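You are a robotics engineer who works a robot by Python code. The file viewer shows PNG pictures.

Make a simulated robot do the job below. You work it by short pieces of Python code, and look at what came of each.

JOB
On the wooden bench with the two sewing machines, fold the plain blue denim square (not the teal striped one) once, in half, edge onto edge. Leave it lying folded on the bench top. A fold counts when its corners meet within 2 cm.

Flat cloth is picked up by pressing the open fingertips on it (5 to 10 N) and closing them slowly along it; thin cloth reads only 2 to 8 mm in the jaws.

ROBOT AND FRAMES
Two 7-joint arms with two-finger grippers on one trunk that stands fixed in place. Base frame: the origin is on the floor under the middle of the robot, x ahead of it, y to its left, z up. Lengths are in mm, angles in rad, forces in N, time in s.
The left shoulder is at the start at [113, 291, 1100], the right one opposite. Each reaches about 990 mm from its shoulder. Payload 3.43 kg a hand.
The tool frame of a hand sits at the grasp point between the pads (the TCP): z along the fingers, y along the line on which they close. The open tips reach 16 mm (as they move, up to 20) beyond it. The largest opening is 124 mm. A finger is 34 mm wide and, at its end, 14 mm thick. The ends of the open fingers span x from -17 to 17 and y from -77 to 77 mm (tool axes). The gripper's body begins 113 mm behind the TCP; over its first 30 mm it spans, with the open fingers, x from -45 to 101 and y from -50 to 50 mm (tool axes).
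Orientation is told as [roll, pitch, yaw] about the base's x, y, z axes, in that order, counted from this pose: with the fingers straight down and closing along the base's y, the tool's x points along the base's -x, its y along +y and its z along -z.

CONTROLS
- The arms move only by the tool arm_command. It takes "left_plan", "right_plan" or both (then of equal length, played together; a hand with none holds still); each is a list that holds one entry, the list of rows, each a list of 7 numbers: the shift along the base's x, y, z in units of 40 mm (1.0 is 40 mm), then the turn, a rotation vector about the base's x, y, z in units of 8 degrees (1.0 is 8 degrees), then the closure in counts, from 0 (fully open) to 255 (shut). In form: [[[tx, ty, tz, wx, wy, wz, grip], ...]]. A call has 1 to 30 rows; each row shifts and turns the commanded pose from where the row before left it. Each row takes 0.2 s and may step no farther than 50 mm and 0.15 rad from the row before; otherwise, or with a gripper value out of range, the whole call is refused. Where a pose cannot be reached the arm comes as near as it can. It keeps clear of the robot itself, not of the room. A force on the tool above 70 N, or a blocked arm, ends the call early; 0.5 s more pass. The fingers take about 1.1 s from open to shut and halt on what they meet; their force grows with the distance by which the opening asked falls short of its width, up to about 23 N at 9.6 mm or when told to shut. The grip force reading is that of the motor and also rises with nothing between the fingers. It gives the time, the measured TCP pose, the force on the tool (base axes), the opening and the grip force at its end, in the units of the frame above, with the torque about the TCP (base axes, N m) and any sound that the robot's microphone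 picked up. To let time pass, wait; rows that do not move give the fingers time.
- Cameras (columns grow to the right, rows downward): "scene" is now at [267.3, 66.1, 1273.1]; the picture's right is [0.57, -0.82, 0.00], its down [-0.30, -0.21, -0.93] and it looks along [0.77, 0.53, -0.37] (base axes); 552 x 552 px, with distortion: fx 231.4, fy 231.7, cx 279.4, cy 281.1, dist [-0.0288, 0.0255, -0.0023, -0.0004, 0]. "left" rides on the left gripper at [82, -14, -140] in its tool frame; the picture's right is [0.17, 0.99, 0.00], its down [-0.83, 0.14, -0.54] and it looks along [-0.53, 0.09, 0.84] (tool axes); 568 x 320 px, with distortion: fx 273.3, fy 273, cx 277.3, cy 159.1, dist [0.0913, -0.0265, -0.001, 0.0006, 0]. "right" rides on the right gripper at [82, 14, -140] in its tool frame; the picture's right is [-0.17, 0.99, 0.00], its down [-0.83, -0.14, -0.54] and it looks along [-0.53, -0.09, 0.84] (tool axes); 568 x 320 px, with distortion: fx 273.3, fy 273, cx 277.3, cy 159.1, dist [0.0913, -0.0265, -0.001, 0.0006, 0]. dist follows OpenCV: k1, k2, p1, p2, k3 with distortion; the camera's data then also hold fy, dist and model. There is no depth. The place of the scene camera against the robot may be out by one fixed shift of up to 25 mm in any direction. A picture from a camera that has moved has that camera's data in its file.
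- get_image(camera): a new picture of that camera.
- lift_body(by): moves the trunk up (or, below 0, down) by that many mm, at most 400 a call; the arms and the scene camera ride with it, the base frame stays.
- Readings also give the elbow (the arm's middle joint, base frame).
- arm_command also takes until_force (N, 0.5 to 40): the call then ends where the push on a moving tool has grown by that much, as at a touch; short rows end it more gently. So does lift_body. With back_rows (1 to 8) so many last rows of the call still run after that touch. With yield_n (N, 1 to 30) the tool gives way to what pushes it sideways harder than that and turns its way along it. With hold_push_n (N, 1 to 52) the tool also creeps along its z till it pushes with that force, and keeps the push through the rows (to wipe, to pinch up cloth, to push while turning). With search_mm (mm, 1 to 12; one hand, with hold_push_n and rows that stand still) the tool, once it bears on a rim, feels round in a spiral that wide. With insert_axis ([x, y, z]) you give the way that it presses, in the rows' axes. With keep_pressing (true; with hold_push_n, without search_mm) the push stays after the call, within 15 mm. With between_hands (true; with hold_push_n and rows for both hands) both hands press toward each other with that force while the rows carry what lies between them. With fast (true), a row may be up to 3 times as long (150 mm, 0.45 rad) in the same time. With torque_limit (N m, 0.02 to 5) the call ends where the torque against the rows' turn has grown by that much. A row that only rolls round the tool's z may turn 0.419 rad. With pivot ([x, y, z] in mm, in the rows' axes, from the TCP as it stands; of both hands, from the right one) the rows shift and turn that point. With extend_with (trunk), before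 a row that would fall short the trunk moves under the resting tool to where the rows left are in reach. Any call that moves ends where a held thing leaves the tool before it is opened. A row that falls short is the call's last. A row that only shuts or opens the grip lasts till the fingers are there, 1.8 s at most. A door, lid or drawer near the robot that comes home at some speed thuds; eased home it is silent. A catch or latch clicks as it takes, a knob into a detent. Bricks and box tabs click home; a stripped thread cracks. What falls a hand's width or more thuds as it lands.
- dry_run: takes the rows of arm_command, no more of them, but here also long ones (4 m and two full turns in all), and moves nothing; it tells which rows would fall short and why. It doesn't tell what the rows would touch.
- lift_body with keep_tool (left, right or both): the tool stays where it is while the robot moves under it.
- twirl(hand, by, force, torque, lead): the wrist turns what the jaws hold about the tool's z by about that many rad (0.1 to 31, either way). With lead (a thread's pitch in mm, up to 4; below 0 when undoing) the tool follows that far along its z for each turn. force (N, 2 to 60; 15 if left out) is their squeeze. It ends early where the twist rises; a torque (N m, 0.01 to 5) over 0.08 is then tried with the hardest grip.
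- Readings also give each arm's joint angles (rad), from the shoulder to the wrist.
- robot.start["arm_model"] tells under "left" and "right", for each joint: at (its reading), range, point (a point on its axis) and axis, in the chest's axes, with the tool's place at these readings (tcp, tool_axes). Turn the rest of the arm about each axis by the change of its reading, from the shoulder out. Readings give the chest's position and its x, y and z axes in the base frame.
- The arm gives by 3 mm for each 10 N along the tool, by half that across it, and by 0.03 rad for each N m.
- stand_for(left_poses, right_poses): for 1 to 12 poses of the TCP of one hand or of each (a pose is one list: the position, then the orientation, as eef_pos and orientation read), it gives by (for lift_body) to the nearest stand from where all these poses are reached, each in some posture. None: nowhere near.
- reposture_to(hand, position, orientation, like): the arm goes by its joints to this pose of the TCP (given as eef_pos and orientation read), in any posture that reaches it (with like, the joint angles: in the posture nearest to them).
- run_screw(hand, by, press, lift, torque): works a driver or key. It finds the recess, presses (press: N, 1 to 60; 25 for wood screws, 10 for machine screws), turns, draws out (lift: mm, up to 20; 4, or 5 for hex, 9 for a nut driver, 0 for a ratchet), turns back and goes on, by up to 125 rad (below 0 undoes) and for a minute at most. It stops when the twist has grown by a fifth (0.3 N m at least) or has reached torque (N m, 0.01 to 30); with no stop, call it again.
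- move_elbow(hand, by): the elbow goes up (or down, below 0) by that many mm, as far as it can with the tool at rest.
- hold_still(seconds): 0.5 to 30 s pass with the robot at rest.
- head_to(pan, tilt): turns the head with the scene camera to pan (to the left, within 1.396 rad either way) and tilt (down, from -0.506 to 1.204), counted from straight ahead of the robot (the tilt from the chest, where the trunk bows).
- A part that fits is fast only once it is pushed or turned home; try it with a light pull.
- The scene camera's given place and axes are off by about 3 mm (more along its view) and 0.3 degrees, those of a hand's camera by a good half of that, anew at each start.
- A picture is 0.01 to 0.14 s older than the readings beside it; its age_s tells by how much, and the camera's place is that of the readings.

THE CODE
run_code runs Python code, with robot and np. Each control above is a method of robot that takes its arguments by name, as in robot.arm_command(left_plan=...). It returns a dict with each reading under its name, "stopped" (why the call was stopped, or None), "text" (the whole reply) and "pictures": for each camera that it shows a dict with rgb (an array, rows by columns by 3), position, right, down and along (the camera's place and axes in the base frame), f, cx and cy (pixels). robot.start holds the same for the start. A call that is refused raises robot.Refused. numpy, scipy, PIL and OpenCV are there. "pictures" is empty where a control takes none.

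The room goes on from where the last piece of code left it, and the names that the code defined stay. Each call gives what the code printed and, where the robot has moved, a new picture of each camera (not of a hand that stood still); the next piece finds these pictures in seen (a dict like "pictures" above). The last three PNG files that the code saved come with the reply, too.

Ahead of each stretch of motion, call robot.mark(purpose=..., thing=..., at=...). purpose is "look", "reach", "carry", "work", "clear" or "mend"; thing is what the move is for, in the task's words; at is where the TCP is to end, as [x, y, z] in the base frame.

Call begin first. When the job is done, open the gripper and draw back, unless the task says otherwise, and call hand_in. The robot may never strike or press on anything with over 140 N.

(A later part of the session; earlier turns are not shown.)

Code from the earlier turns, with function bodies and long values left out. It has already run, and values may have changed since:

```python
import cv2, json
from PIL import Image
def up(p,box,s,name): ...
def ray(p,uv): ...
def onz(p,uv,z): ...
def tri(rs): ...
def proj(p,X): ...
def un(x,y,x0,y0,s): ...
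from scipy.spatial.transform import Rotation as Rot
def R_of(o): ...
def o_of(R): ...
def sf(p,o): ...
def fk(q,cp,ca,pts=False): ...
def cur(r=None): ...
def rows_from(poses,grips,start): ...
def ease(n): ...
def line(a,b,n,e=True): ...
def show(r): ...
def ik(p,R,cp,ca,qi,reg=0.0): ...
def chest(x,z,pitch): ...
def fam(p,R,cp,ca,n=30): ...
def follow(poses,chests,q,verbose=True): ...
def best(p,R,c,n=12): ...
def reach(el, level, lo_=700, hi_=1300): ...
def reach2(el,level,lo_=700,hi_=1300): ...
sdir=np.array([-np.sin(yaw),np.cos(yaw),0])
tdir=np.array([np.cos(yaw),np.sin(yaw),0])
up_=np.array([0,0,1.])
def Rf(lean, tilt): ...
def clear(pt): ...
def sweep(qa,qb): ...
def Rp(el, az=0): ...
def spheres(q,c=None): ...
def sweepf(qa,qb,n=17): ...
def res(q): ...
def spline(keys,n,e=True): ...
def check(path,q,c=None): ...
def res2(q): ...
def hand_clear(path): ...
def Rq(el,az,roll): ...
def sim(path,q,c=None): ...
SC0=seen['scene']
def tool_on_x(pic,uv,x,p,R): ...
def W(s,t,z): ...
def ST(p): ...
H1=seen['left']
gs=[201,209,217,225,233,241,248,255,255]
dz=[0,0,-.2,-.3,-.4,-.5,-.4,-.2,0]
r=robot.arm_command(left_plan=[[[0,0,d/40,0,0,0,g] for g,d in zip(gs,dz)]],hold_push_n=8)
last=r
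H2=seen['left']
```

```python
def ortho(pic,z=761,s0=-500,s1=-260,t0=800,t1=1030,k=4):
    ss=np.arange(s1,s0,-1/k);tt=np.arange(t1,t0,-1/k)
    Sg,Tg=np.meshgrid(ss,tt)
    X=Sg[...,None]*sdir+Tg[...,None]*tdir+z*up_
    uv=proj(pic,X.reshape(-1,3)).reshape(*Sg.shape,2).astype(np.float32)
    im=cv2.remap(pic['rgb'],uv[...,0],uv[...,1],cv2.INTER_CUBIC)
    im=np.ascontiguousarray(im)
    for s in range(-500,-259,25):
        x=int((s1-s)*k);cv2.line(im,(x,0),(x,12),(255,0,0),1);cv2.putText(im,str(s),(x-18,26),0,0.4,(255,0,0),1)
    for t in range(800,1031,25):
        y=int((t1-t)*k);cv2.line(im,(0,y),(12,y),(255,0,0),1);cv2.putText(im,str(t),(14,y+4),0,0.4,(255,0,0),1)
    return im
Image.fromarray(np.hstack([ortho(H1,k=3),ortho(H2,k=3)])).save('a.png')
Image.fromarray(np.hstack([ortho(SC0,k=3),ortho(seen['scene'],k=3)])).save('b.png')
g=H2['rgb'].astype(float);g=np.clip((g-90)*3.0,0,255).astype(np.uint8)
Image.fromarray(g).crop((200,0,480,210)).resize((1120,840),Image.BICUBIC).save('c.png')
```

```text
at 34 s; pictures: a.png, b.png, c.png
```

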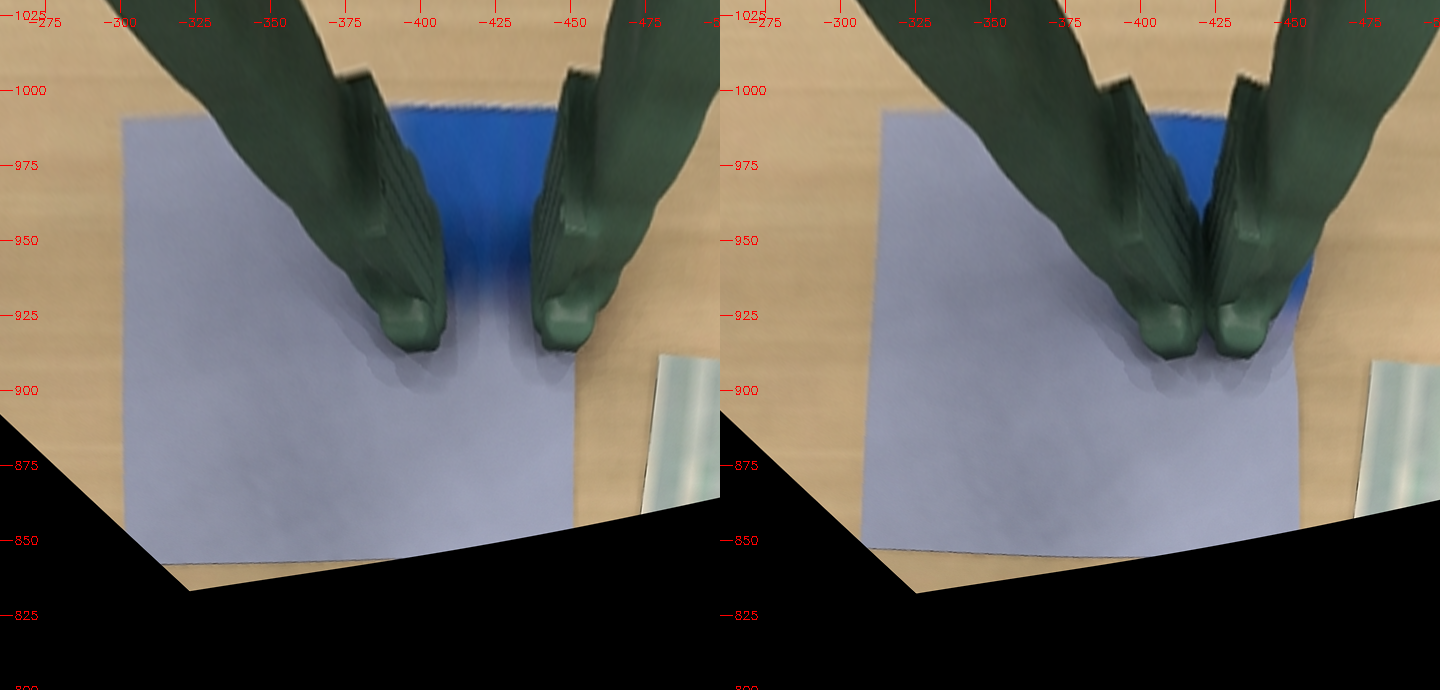

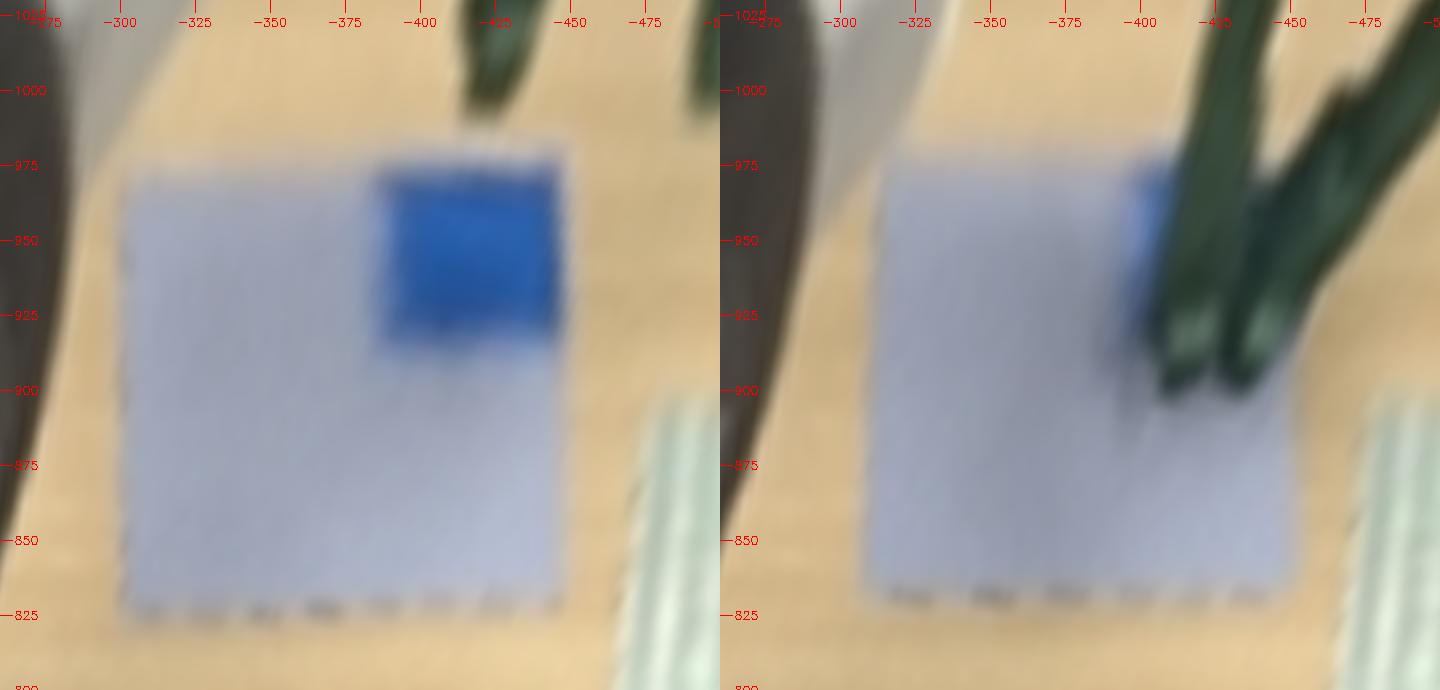

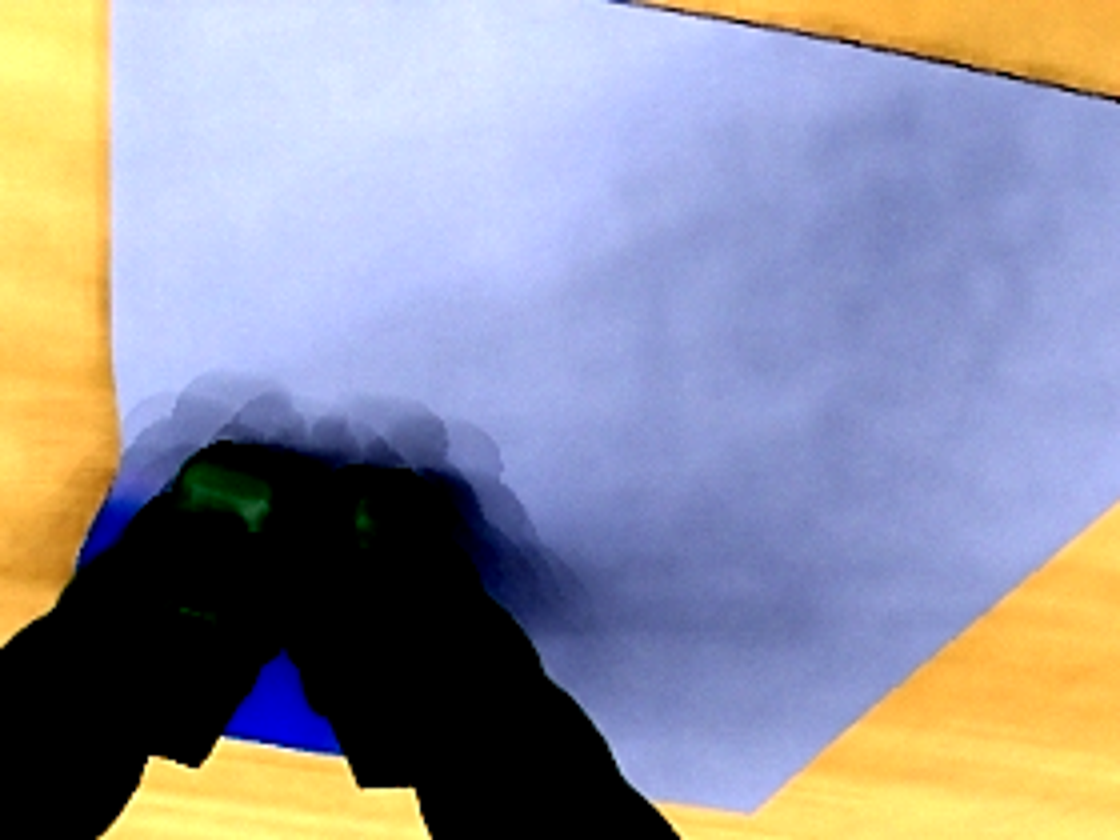

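```python
def edge_pts(pic,axis,fixed_range,search,z=761):
    out=[]
    for f in fixed_range:
        vs=np.arange(search[0],search[1],0.1)
        X=np.array([W(v,f,z) if axis=='s' else W(f,v,z) for v in vs])
        uv=proj(pic,X).astype(np.float32)
        if uv[:,0].min()<0 or uv[:,1].min()<0 or uv[:,0].max()>567: continue
        c=cv2.remap(pic['rgb'].astype(np.float32),uv[None,:,0],uv[None,:,1],cv2.INTER_LINEAR)[0]
        b=c[:,2];m=(b[:8].mean()+b[-8:].mean())/2
        i=np.where(np.diff(np.sign(b-m))!=0)[0]
        if len(i): out.append((f,vs[i[len(i)//2]]))
    return np.array(out)
e=edge_pts(H2,'s',np.arange(856,944,2.),(-461,-447))
print(e.round(1).tolist())
e2=edge_pts(H2,'s',np.arange(852,990,4.),(-320,-302))
print(e2.round(1).tolist())
Image.fromarray(H2['rgb']).crop((205,0,265,160)).resize((960,1280),Image.BICUBIC).save('a.png')
```

```text
[[856.0, -453.0], [858.0, -453.0], [860.0, -453.0], [862.0, -452.9], [864.0, -453.0], [866.0, -453.0], [868.0, -452.9], [870.0, -452.9], [872.0, -452.8], [874.0, -452.8], [876.0, -452.8], [878.0, -452.8], [880.0, -452.8], [882.0, -452.7], [884.0, -452.7], [886.0, -452.7], [888.0, -452.6], [890.0, -452.6], [892.0, -452.6], [894.0, -452.6], [896.0, -452.5], [898.0, -452.4], [900.0, -452.3], [902.0, -452.1], [904.0, -451.8], [906.0, -451.8], [908.0, -451.5], [910.0, -451.3], [912.0, -451.3], [914.0, -451.1], [916.0, -451.2], [918.0, -451.0], [920.0, -451.3], [922.0, -451.5], [924.0, -452.0], [926.0, -452.6], [928.0, -457.0], [930.0, -448.4], [932.0, -449.2], [934.0, -449.6], [936.0, -450.2], [938.0, -451.5], [940.0, -453.2], [942.0, -454.7]]
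[[856.0, -307.1], [860.0, -307.1], [864.0, -307.2], [868.0, -307.4], [872.0, -307.6], [876.0, -307.9], [880.0, -308.0], [884.0, -307.9], [888.0, -308.3], [892.0, -308.5], [896.0, -308.6], [900.0, -309.0], [904.0, -309.3], [908.0, -309.5], [912.0, -309.8], [916.0, -310.1], [920.0, -310.2], [924.0, -310.7], [928.0, -310.7], [932.0, -311.1], [936.0, -311.4], [940.0, -311.8], [944.0, -311.9], [948.0, -312.3], [952.0, -312.3], [956.0, -312.7], [960.0, -312.9], [964.0, -313.0], [968.0, -313.1], [972.0, -313.2], [976.0, -313.3], [980.0, -313.5], [984.0, -313.6], [988.0, -313.6]]
at 34 s; pictures: a.png
```

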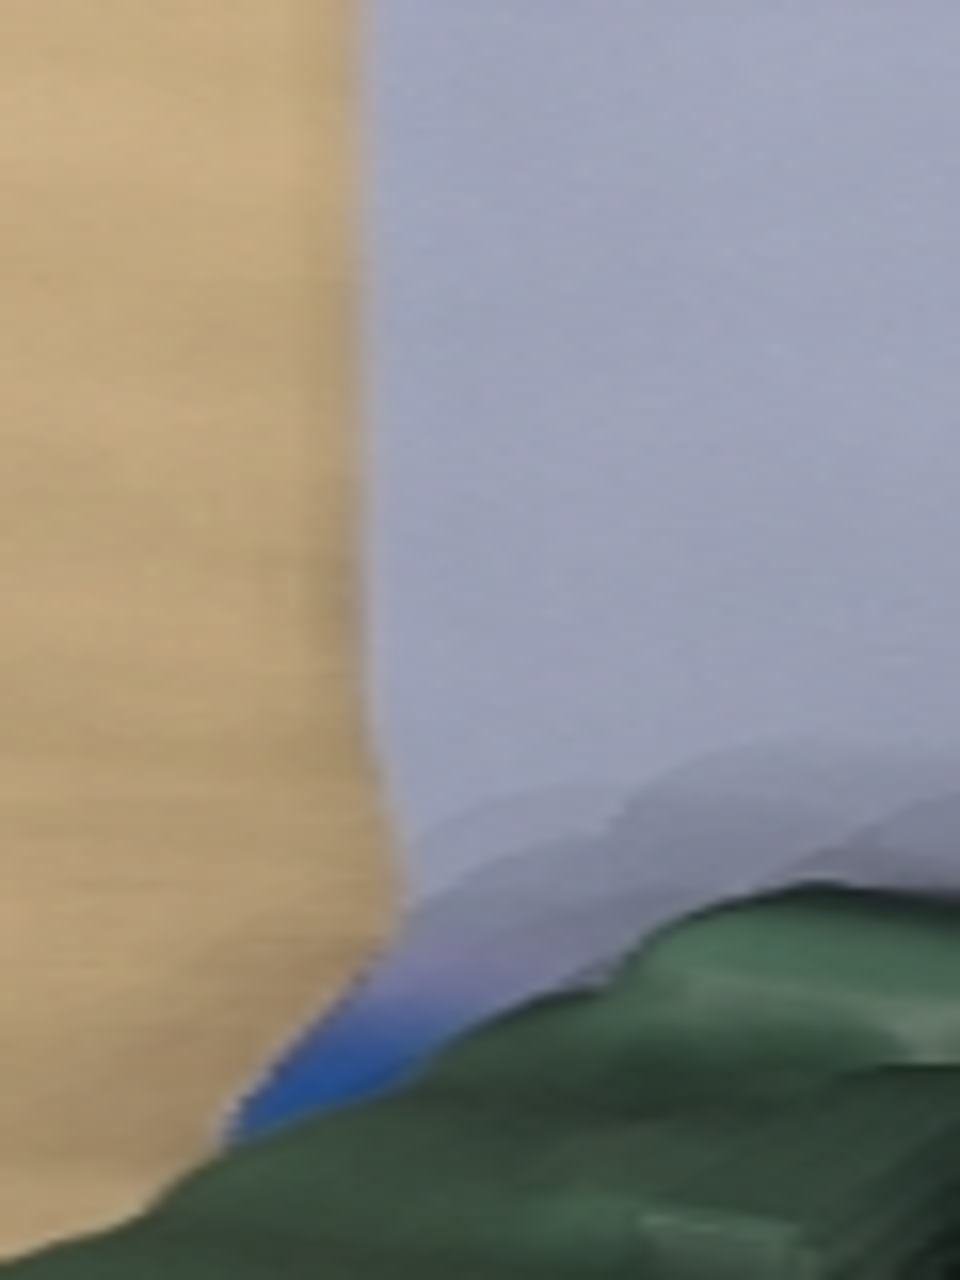

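```python
st=cur();Rg=Rf(20,0)
c1=(last['chest position'],last['chest axes'])
s_,t_,z_=ST(st[0])
ps=[(W(s_,t_-1,z_+6),Rg),(W(s_+3,t_-3,z_+15),Rg),(W(s_+12,t_-5,z_+24),Rg),(W(-396,915,810),Rg),(W(-386,914,812),Rg),(W(-381,914,812),Rg)]
gs=[255,240,205,170,140,131]
plan=rows_from(ps,gs,st);print(robot.dry_run(left_plan=plan)['text'])
robot.mark(purpose="mend",thing="new, wider pinch on the middle line of the denim square",at=[float(v) for v in ps[-1][0]])
r=robot.arm_command(left_plan=plan);last=r;show(r);print(ST(cur()[0]))
H3=robot.get_image(camera='left')['pictures']['left']
Image.fromarray(ortho(H3,k=4)).save('a.png')
```

```text
every row is in reach
stopped None
time_s 35.1
left_eef_pos [910.8, 390.6, 805.2]
left_orientation [0.002, -0.345, 0.792]
left_ft_force [0.1, -0.1, -0.2]
left_torque [0.0, 0.01, -0.02]
left_finger_gap 60.4
left_grip_force 0.1
left_joint angles [2.105, 0.14, -0.094, 0.78, -0.354, -1.854, 1.025]
left_elbow [532.2, 342.0, 892.3]
[-380.6  915.   805.2]
at 35 s; pictures: scene, left, a.png
```

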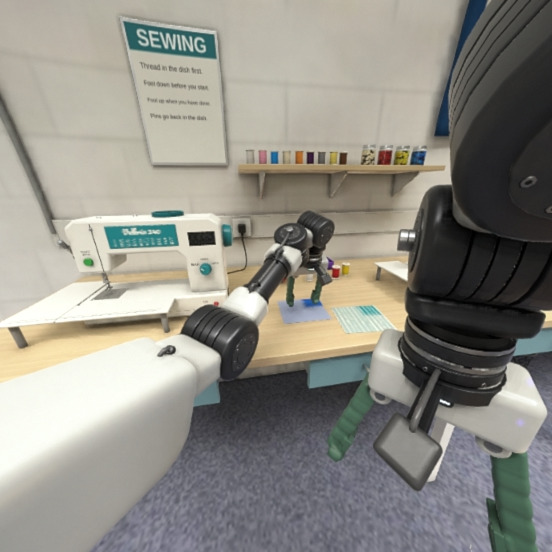

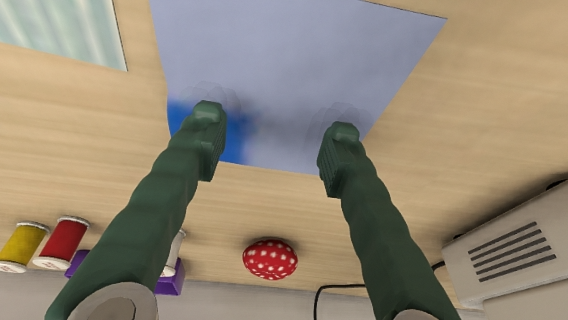

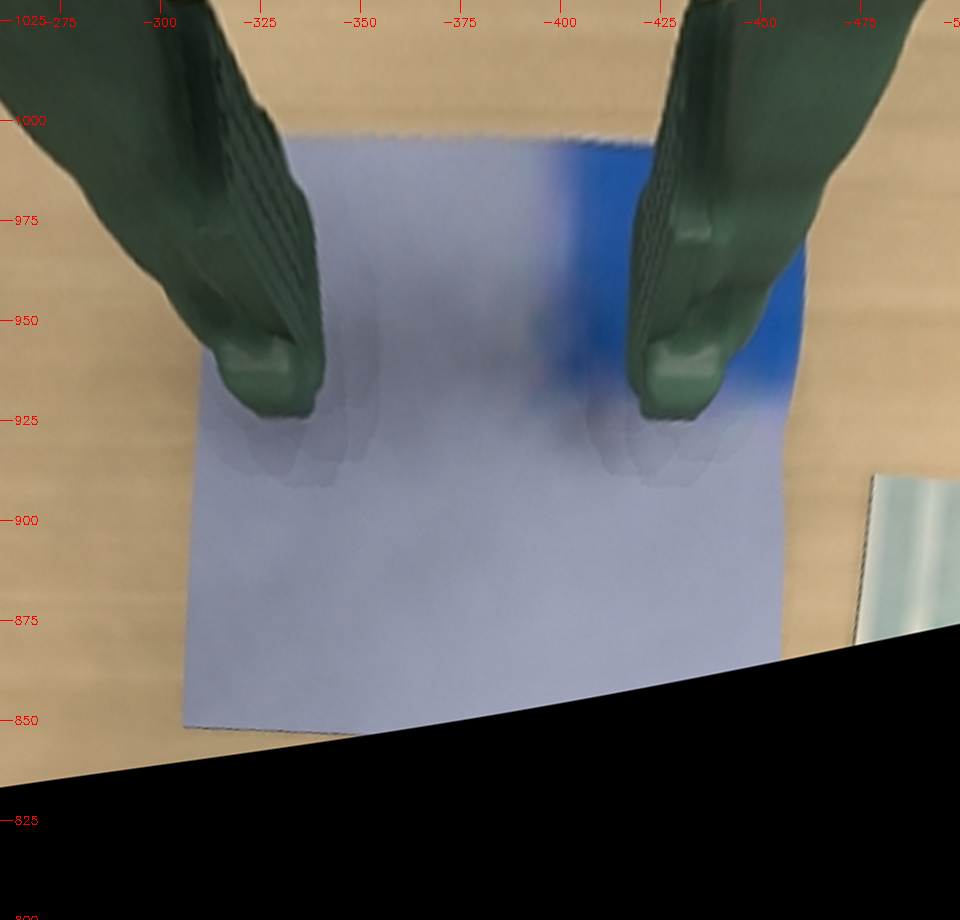

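```python
def Rf2(lean,tilt,yw):
    td=np.array([np.cos(yw),np.sin(yw),0])
    return Rot.from_rotvec(-td*np.radians(tilt)).as_matrix()@R_of([0,-np.radians(lean),yw])
yw=np.radians(43.2)
st=cur();Rg=Rf2(20,0,yw)
tg=(W(-381.8,923.5,788),Rg)
robot.mark(purpose="reach",thing="middle line of the plain blue denim square",at=[float(v) for v in W(-381.8,926,782)])
r=robot.arm_command(left_plan=rows_from(line(st,tg,3),[131]*3,st));last=r;print(ST(cur()[0]))
r=robot.arm_command(left_plan=[[[0,0,0,0,0,0,131]]*5],hold_push_n=8);last=r;show(r);print(ST(cur()[0]))
H4=robot.get_image(camera='left')['pictures']['left']
Image.fromarray(ortho(H4,k=4)).save('a.png')
```

```text
[-382.2  923.6  788.1]
stopped None
time_s 37.2
left_eef_pos [920.5, 396.3, 782.8]
left_orientation [0.0, -0.355, 0.762]
left_ft_force [-0.4, -1.1, 7.8]
left_torque [0.03, 0.12, 0.01]
left_finger_gap 60.4
left_grip_force 0.0
left_joint angles [2.094, 0.154, -0.108, 0.735, -0.354, -1.775, 1.0]
left_elbow [532.7, 344.4, 886.9]
[-383.6  925.9  782.8]
at 37 s; pictures: scene, left, a.png
```

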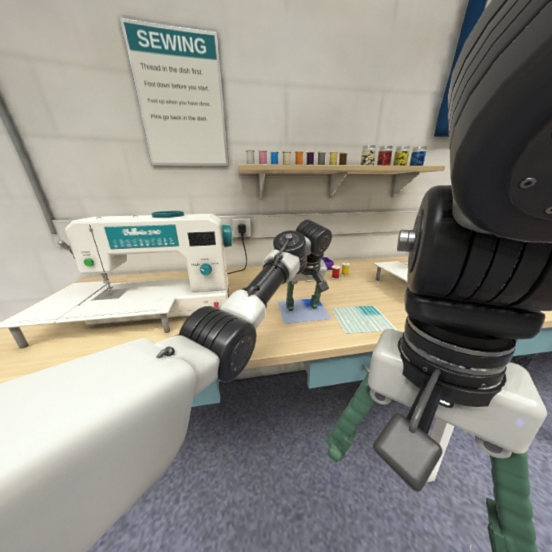

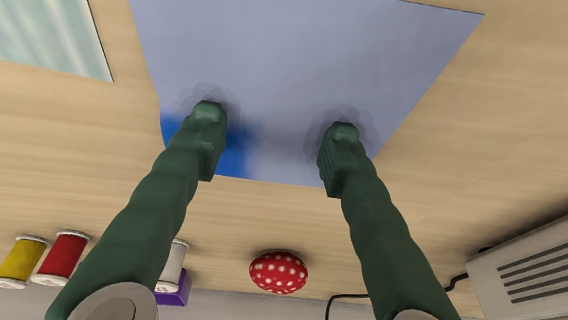

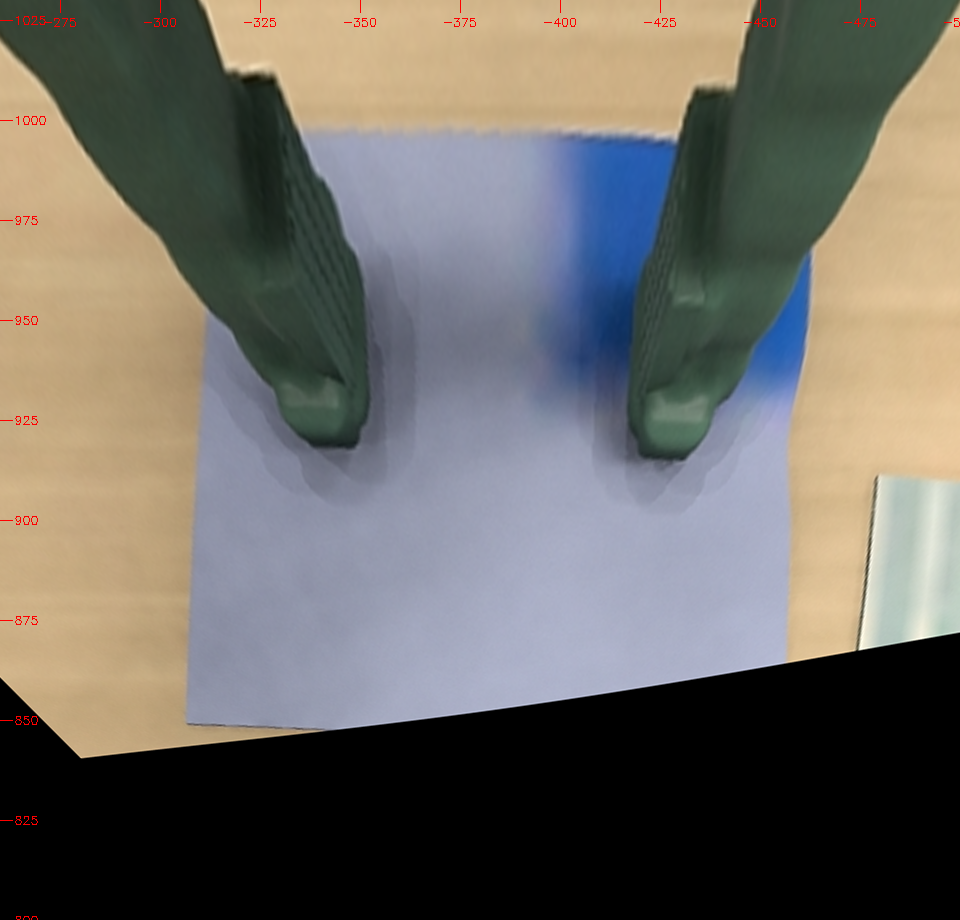

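```python
robot.mark(purpose="work",thing="pinch up the middle line of the plain blue denim square",at=[float(v) for v in cur()[0]])
gs=[143,156,169,182,195]
r=robot.arm_command(left_plan=[[[0,0,0,0,0,0,g] for g in gs]],hold_push_n=8);last=r
show(r);print(ST(cur()[0]))
def look(box=(120,0,480,220),s=3):
    global H,SC
    H=robot.get_image(camera='left')['pictures']['left'];SC=robot.get_image(camera='scene')['pictures']['scene']
    up(H,box,s,'a.png');up(SC,(250,255,370,345),9,'b.png')
look()
```

```text
stopped None
time_s 58.0
left_eef_pos [920.2, 398.6, 782.3]
left_orientation [-0.003, -0.352, 0.761]
left_ft_force [-2.0, -0.2, 9.9]
left_torque [-0.04, 0.1, 0.01]
left_finger_gap 28.9
left_grip_force 0.0
left_joint angles [2.094, 0.154, -0.108, 0.73, -0.346, -1.773, 0.99]
left_elbow [532.7, 344.4, 886.9]
[-381.8  927.3  782.3]
at 58 s; pictures: scene, left, a.png, b.png
```

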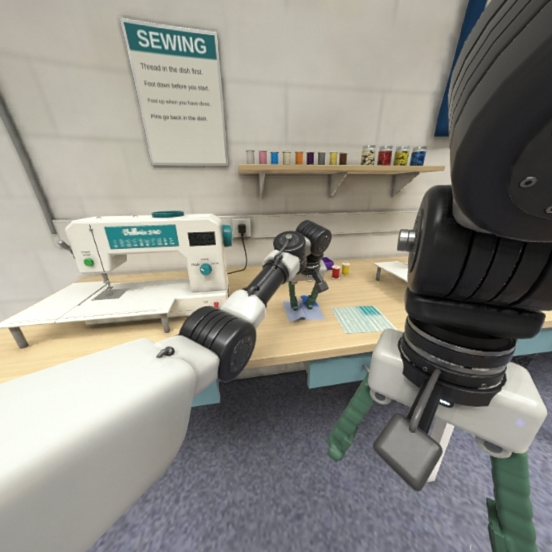

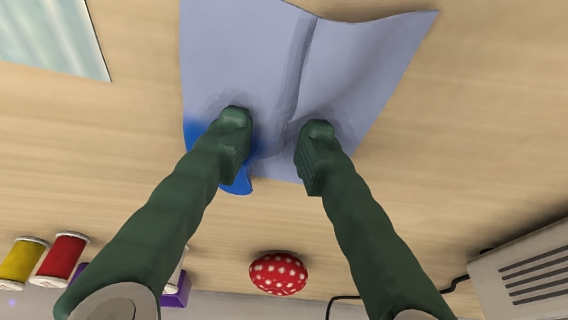

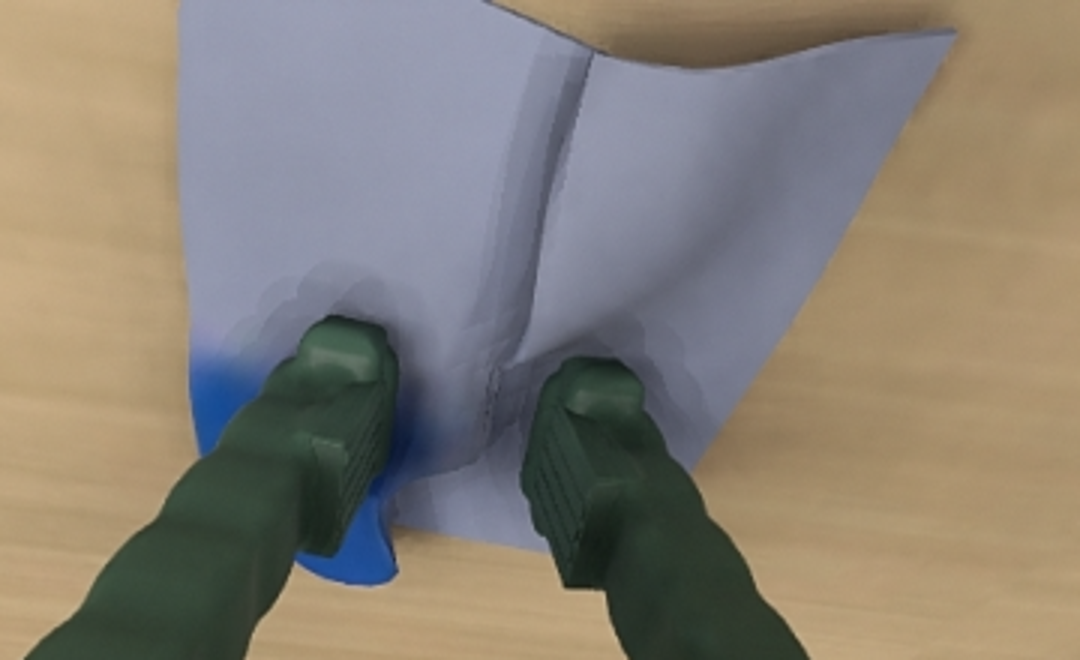

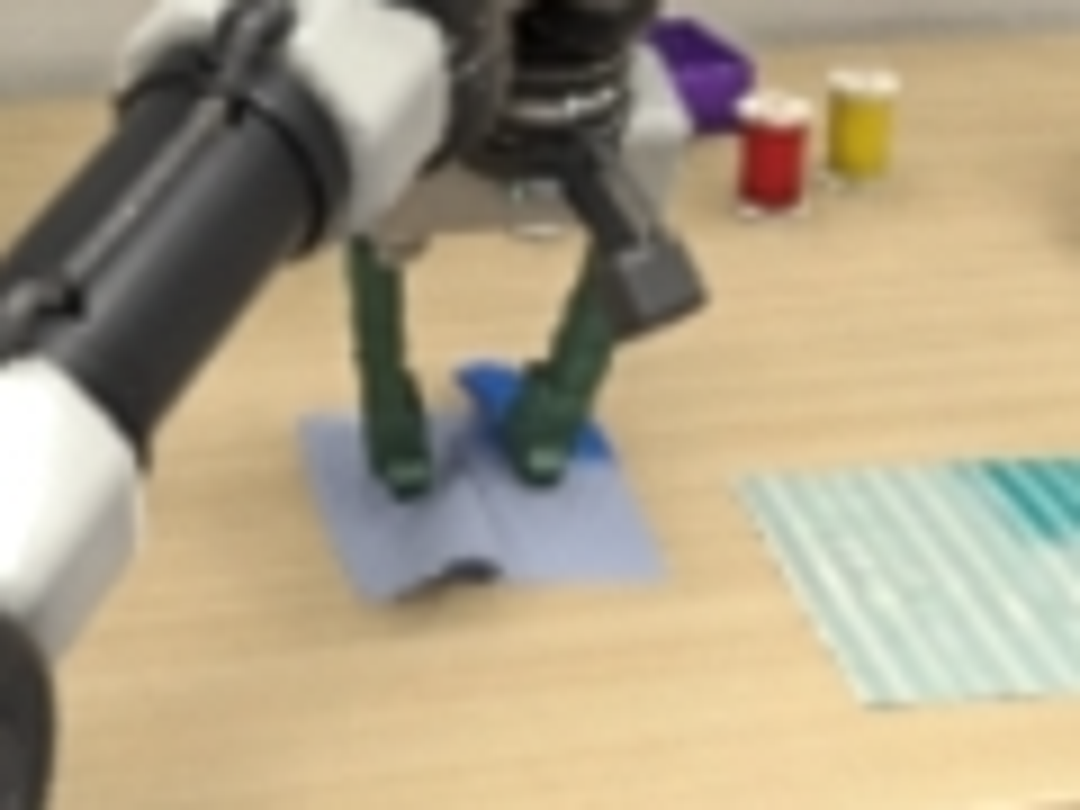

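```python
H5,SC5=H,SC
g=np.clip((H['rgb'].astype(float)-60)*2.0,0,255).astype(np.uint8)
Image.fromarray(g).crop((215,70,345,205)).resize((1040,1080),Image.LANCZOS).save('a.png')
Image.fromarray(ortho(H,k=4)).save('b.png')
Image.fromarray(SC['rgb']).crop((275,285,335,330)).resize((1200,900),Image.LANCZOS).save('c.png')
```

```text
at 58 s; pictures: a.png, b.png, c.png
```

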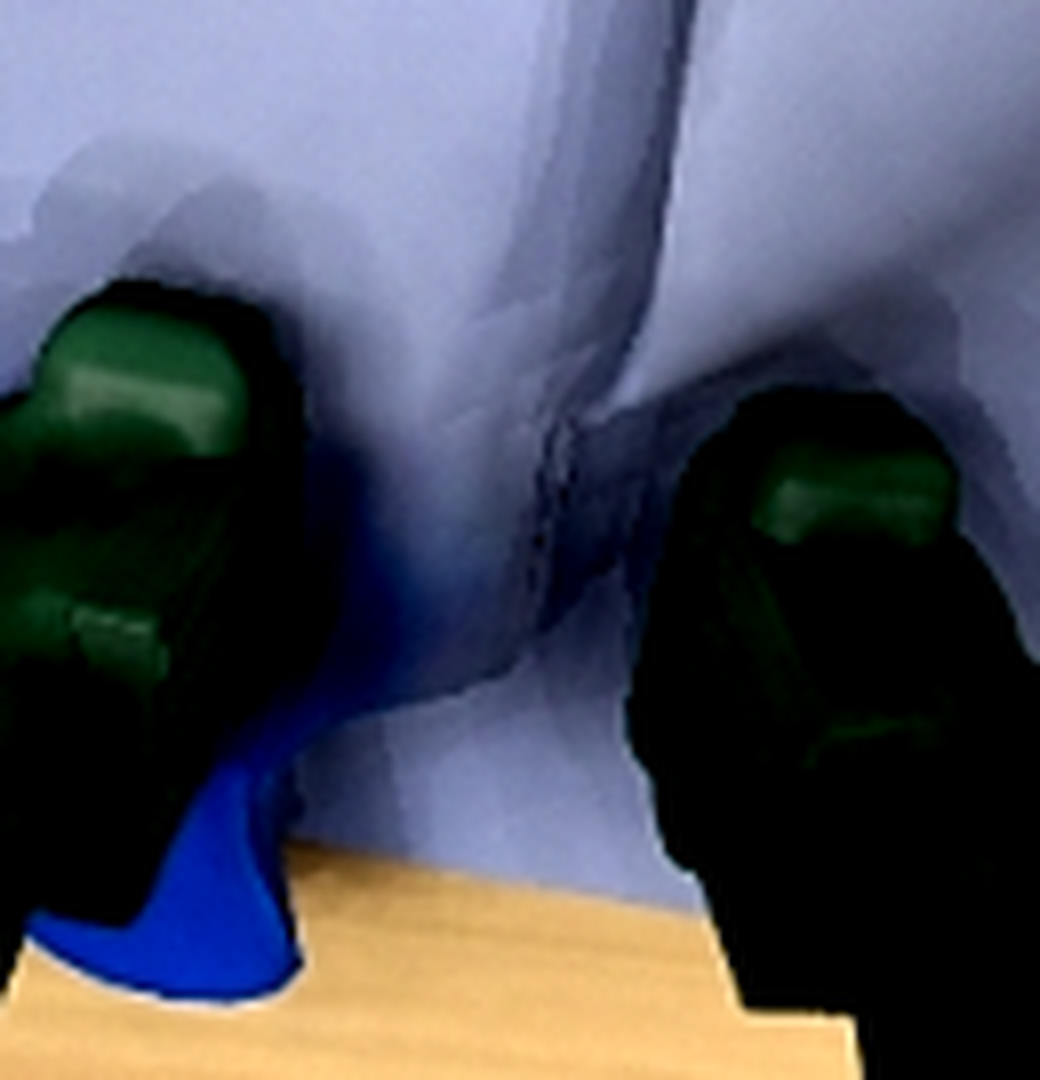

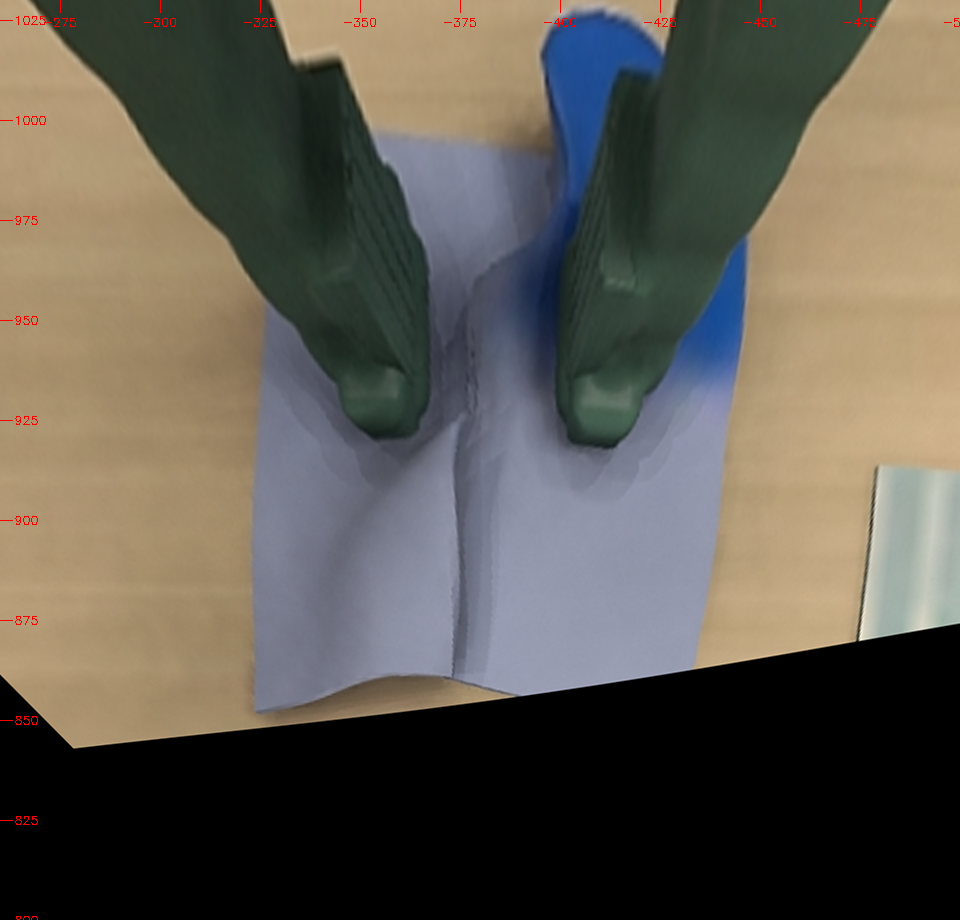

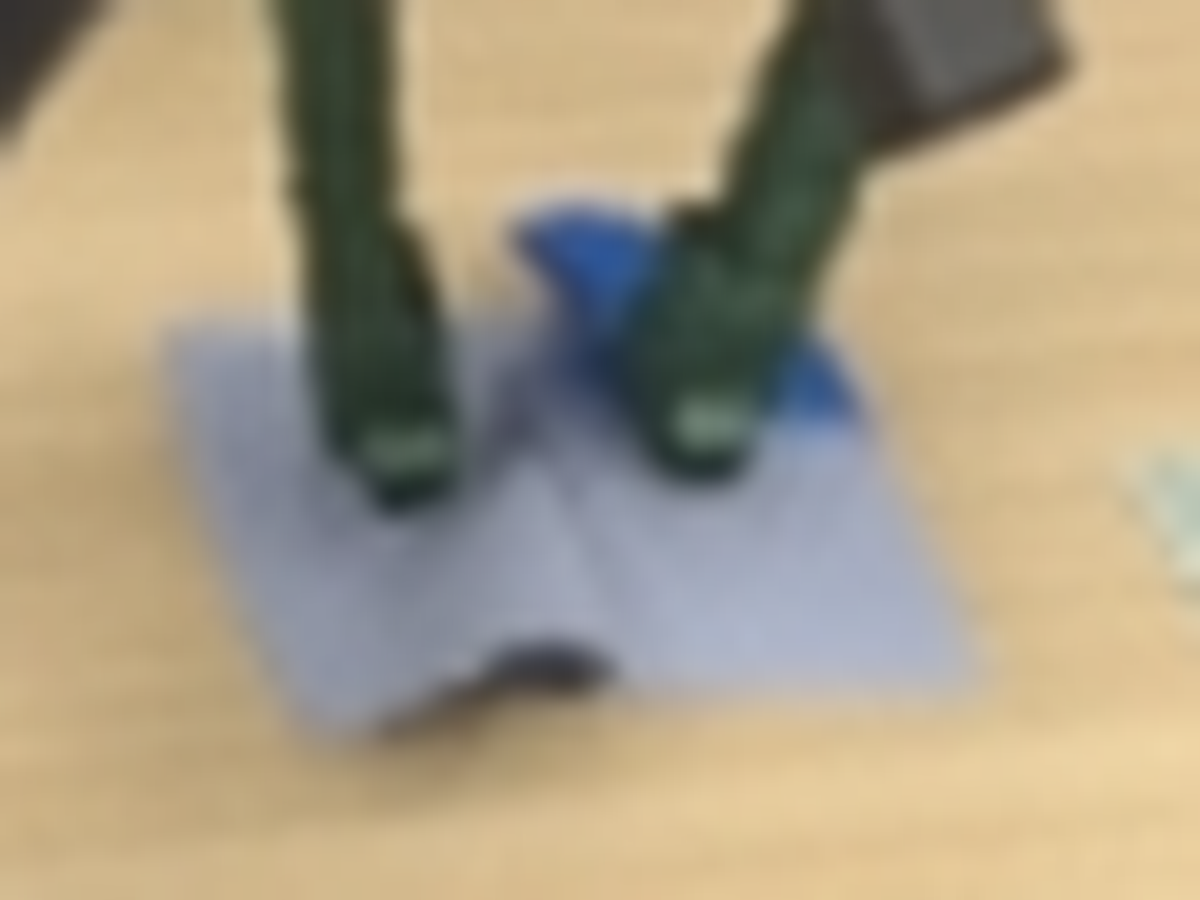

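```python
gs=[210,225,240,255]
r=robot.arm_command(left_plan=[[[0,0,0,0,0,0,g] for g in gs]],hold_push_n=7);last=r
show(r);print(ST(cur()[0]))
look();Image.fromarray(ortho(H,k=4)).save('c.png')
```

```text
stopped None
time_s 64.9
left_eef_pos [921.7, 398.6, 780.0]
left_orientation [-0.001, -0.351, 0.759]
left_ft_force [12.6, -3.6, 6.1]
left_torque [0.11, -0.12, 0.01]
left_finger_gap 2.0
left_grip_force 21.9
left_joint angles [2.089, 0.154, -0.106, 0.733, -0.344, -1.77, 0.986]
left_elbow [529.1, 345.8, 887.8]
[-382.9  928.3  780. ]
at 67 s; pictures: scene, left, a.png, b.png, c.png
```

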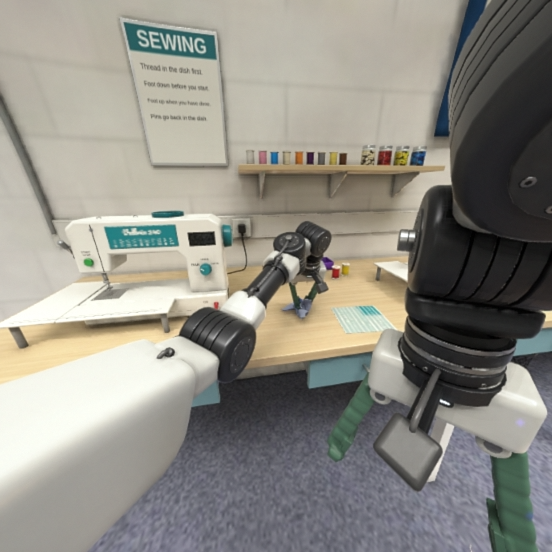

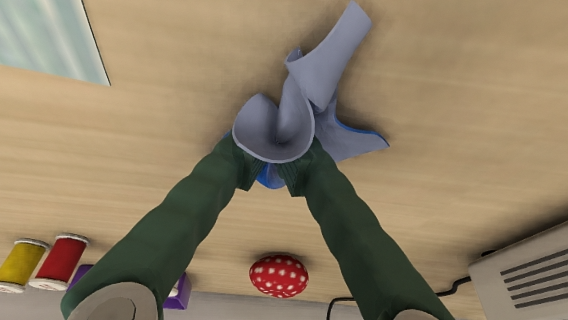

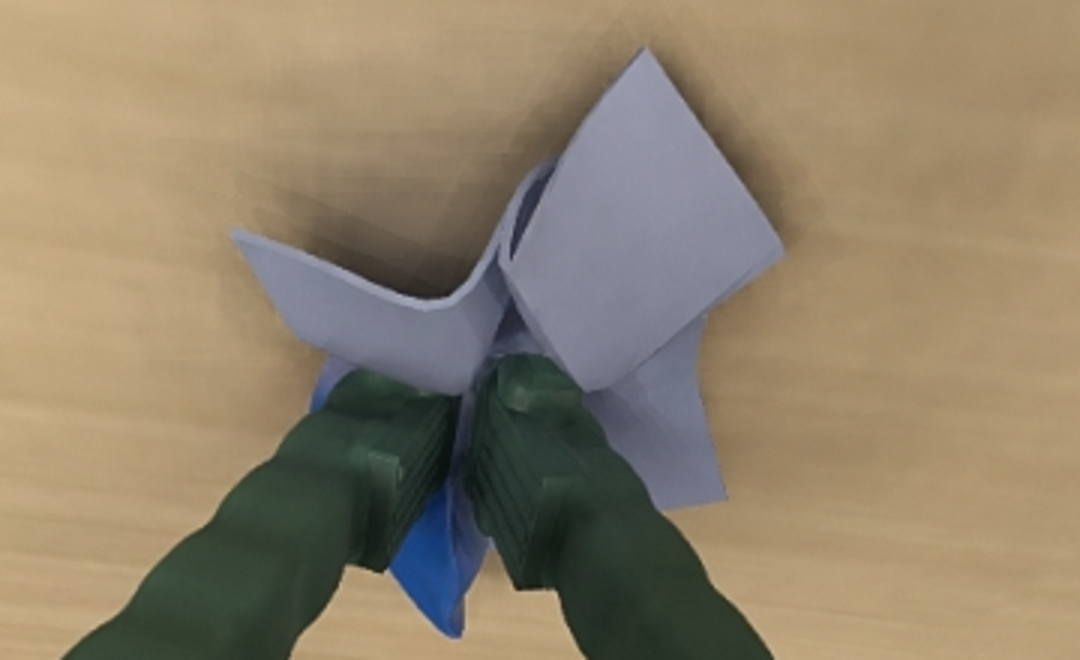

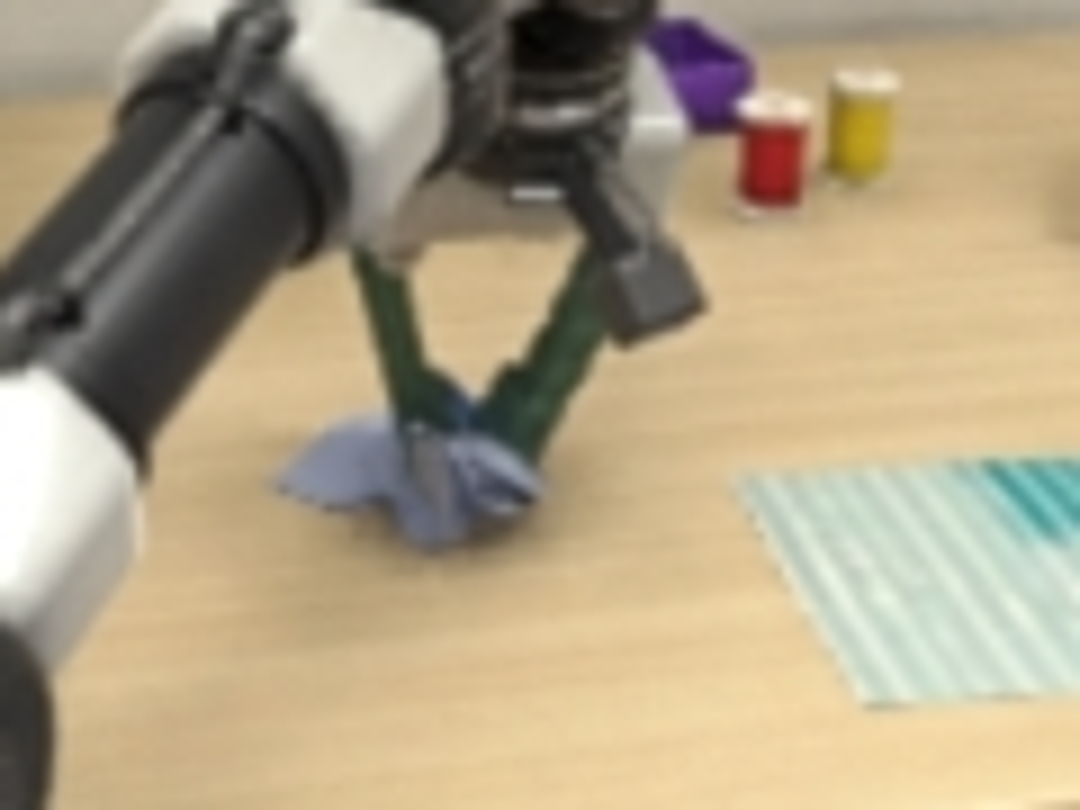

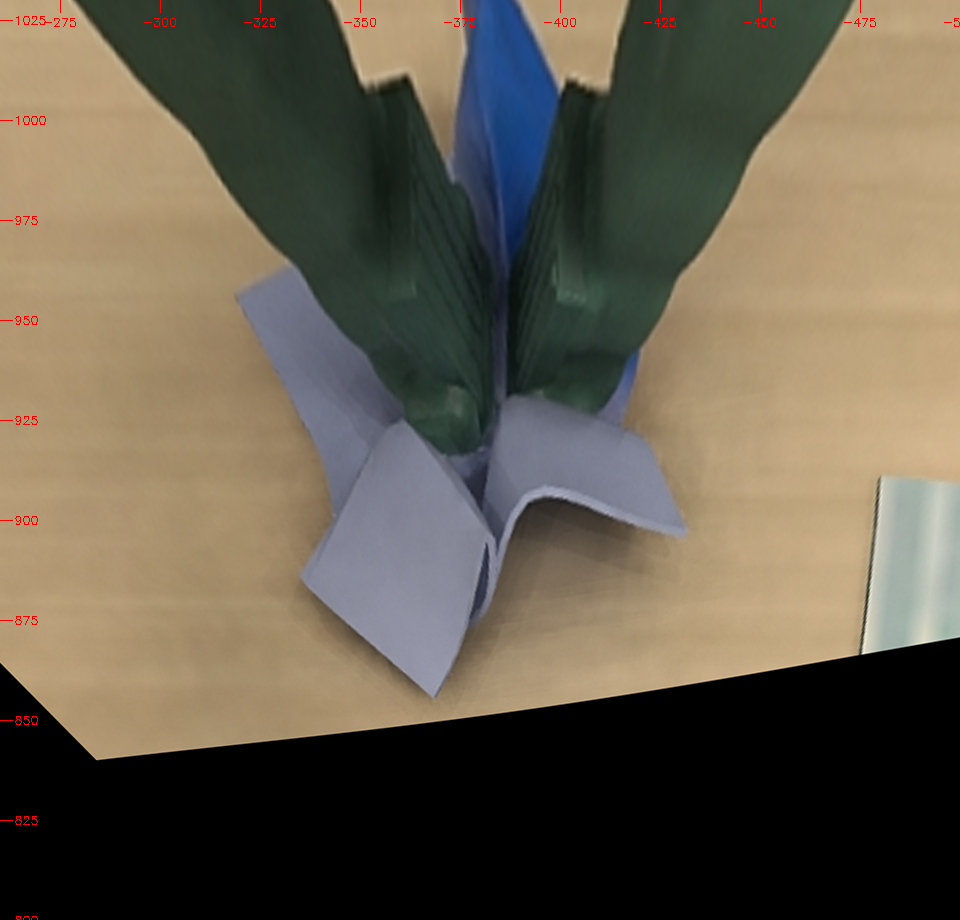

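```python
st=cur();s_,t_,z_=ST(st[0])
c1=(last['chest position'],last['chest axes'])
ps=[(W(s_,t_-1,z_+8),Rf2(20,0,yw)),(W(s_,t_-2,z_+20),Rf2(20,0,yw)),(W(s_-2,t_-2,z_+34),Rf2(20,2,yw)),(W(s_-5,t_-2,z_+48),Rf2(20,4,yw)),(W(s_-8,t_-2,z_+60),Rf2(20,6,yw)),(W(s_-10,t_-2,z_+68),Rf2(20,8,yw))]
plan=rows_from(ps,[255]*6,st);t=robot.dry_run(left_plan=plan)['text'];print(t)
if 'short' not in t:
    robot.mark(purpose="work",thing="lift the denim square by its middle line to fold it",at=[float(v) for v in ps[-1][0]])
    r=robot.arm_command(left_plan=plan);last=r;show(r);print(ST(cur()[0]))
    look()
```

```text
every row is in reach
stopped None
time_s 72.5
left_eef_pos [926.9, 391.5, 845.8]
left_orientation [-0.146, -0.344, 0.799]
left_ft_force [-0.2, 0.2, -0.2]
left_torque [0.03, 0.0, -0.02]
left_finger_gap 2.8
left_grip_force 23.2
left_joint angles [2.147, 0.136, 0.01, 0.791, -0.328, -1.808, 0.948]
left_elbow [535.5, 342.6, 906.5]
[-391.6  926.9  845.8]
at 75 s; pictures: scene, left, a.png, b.png
```

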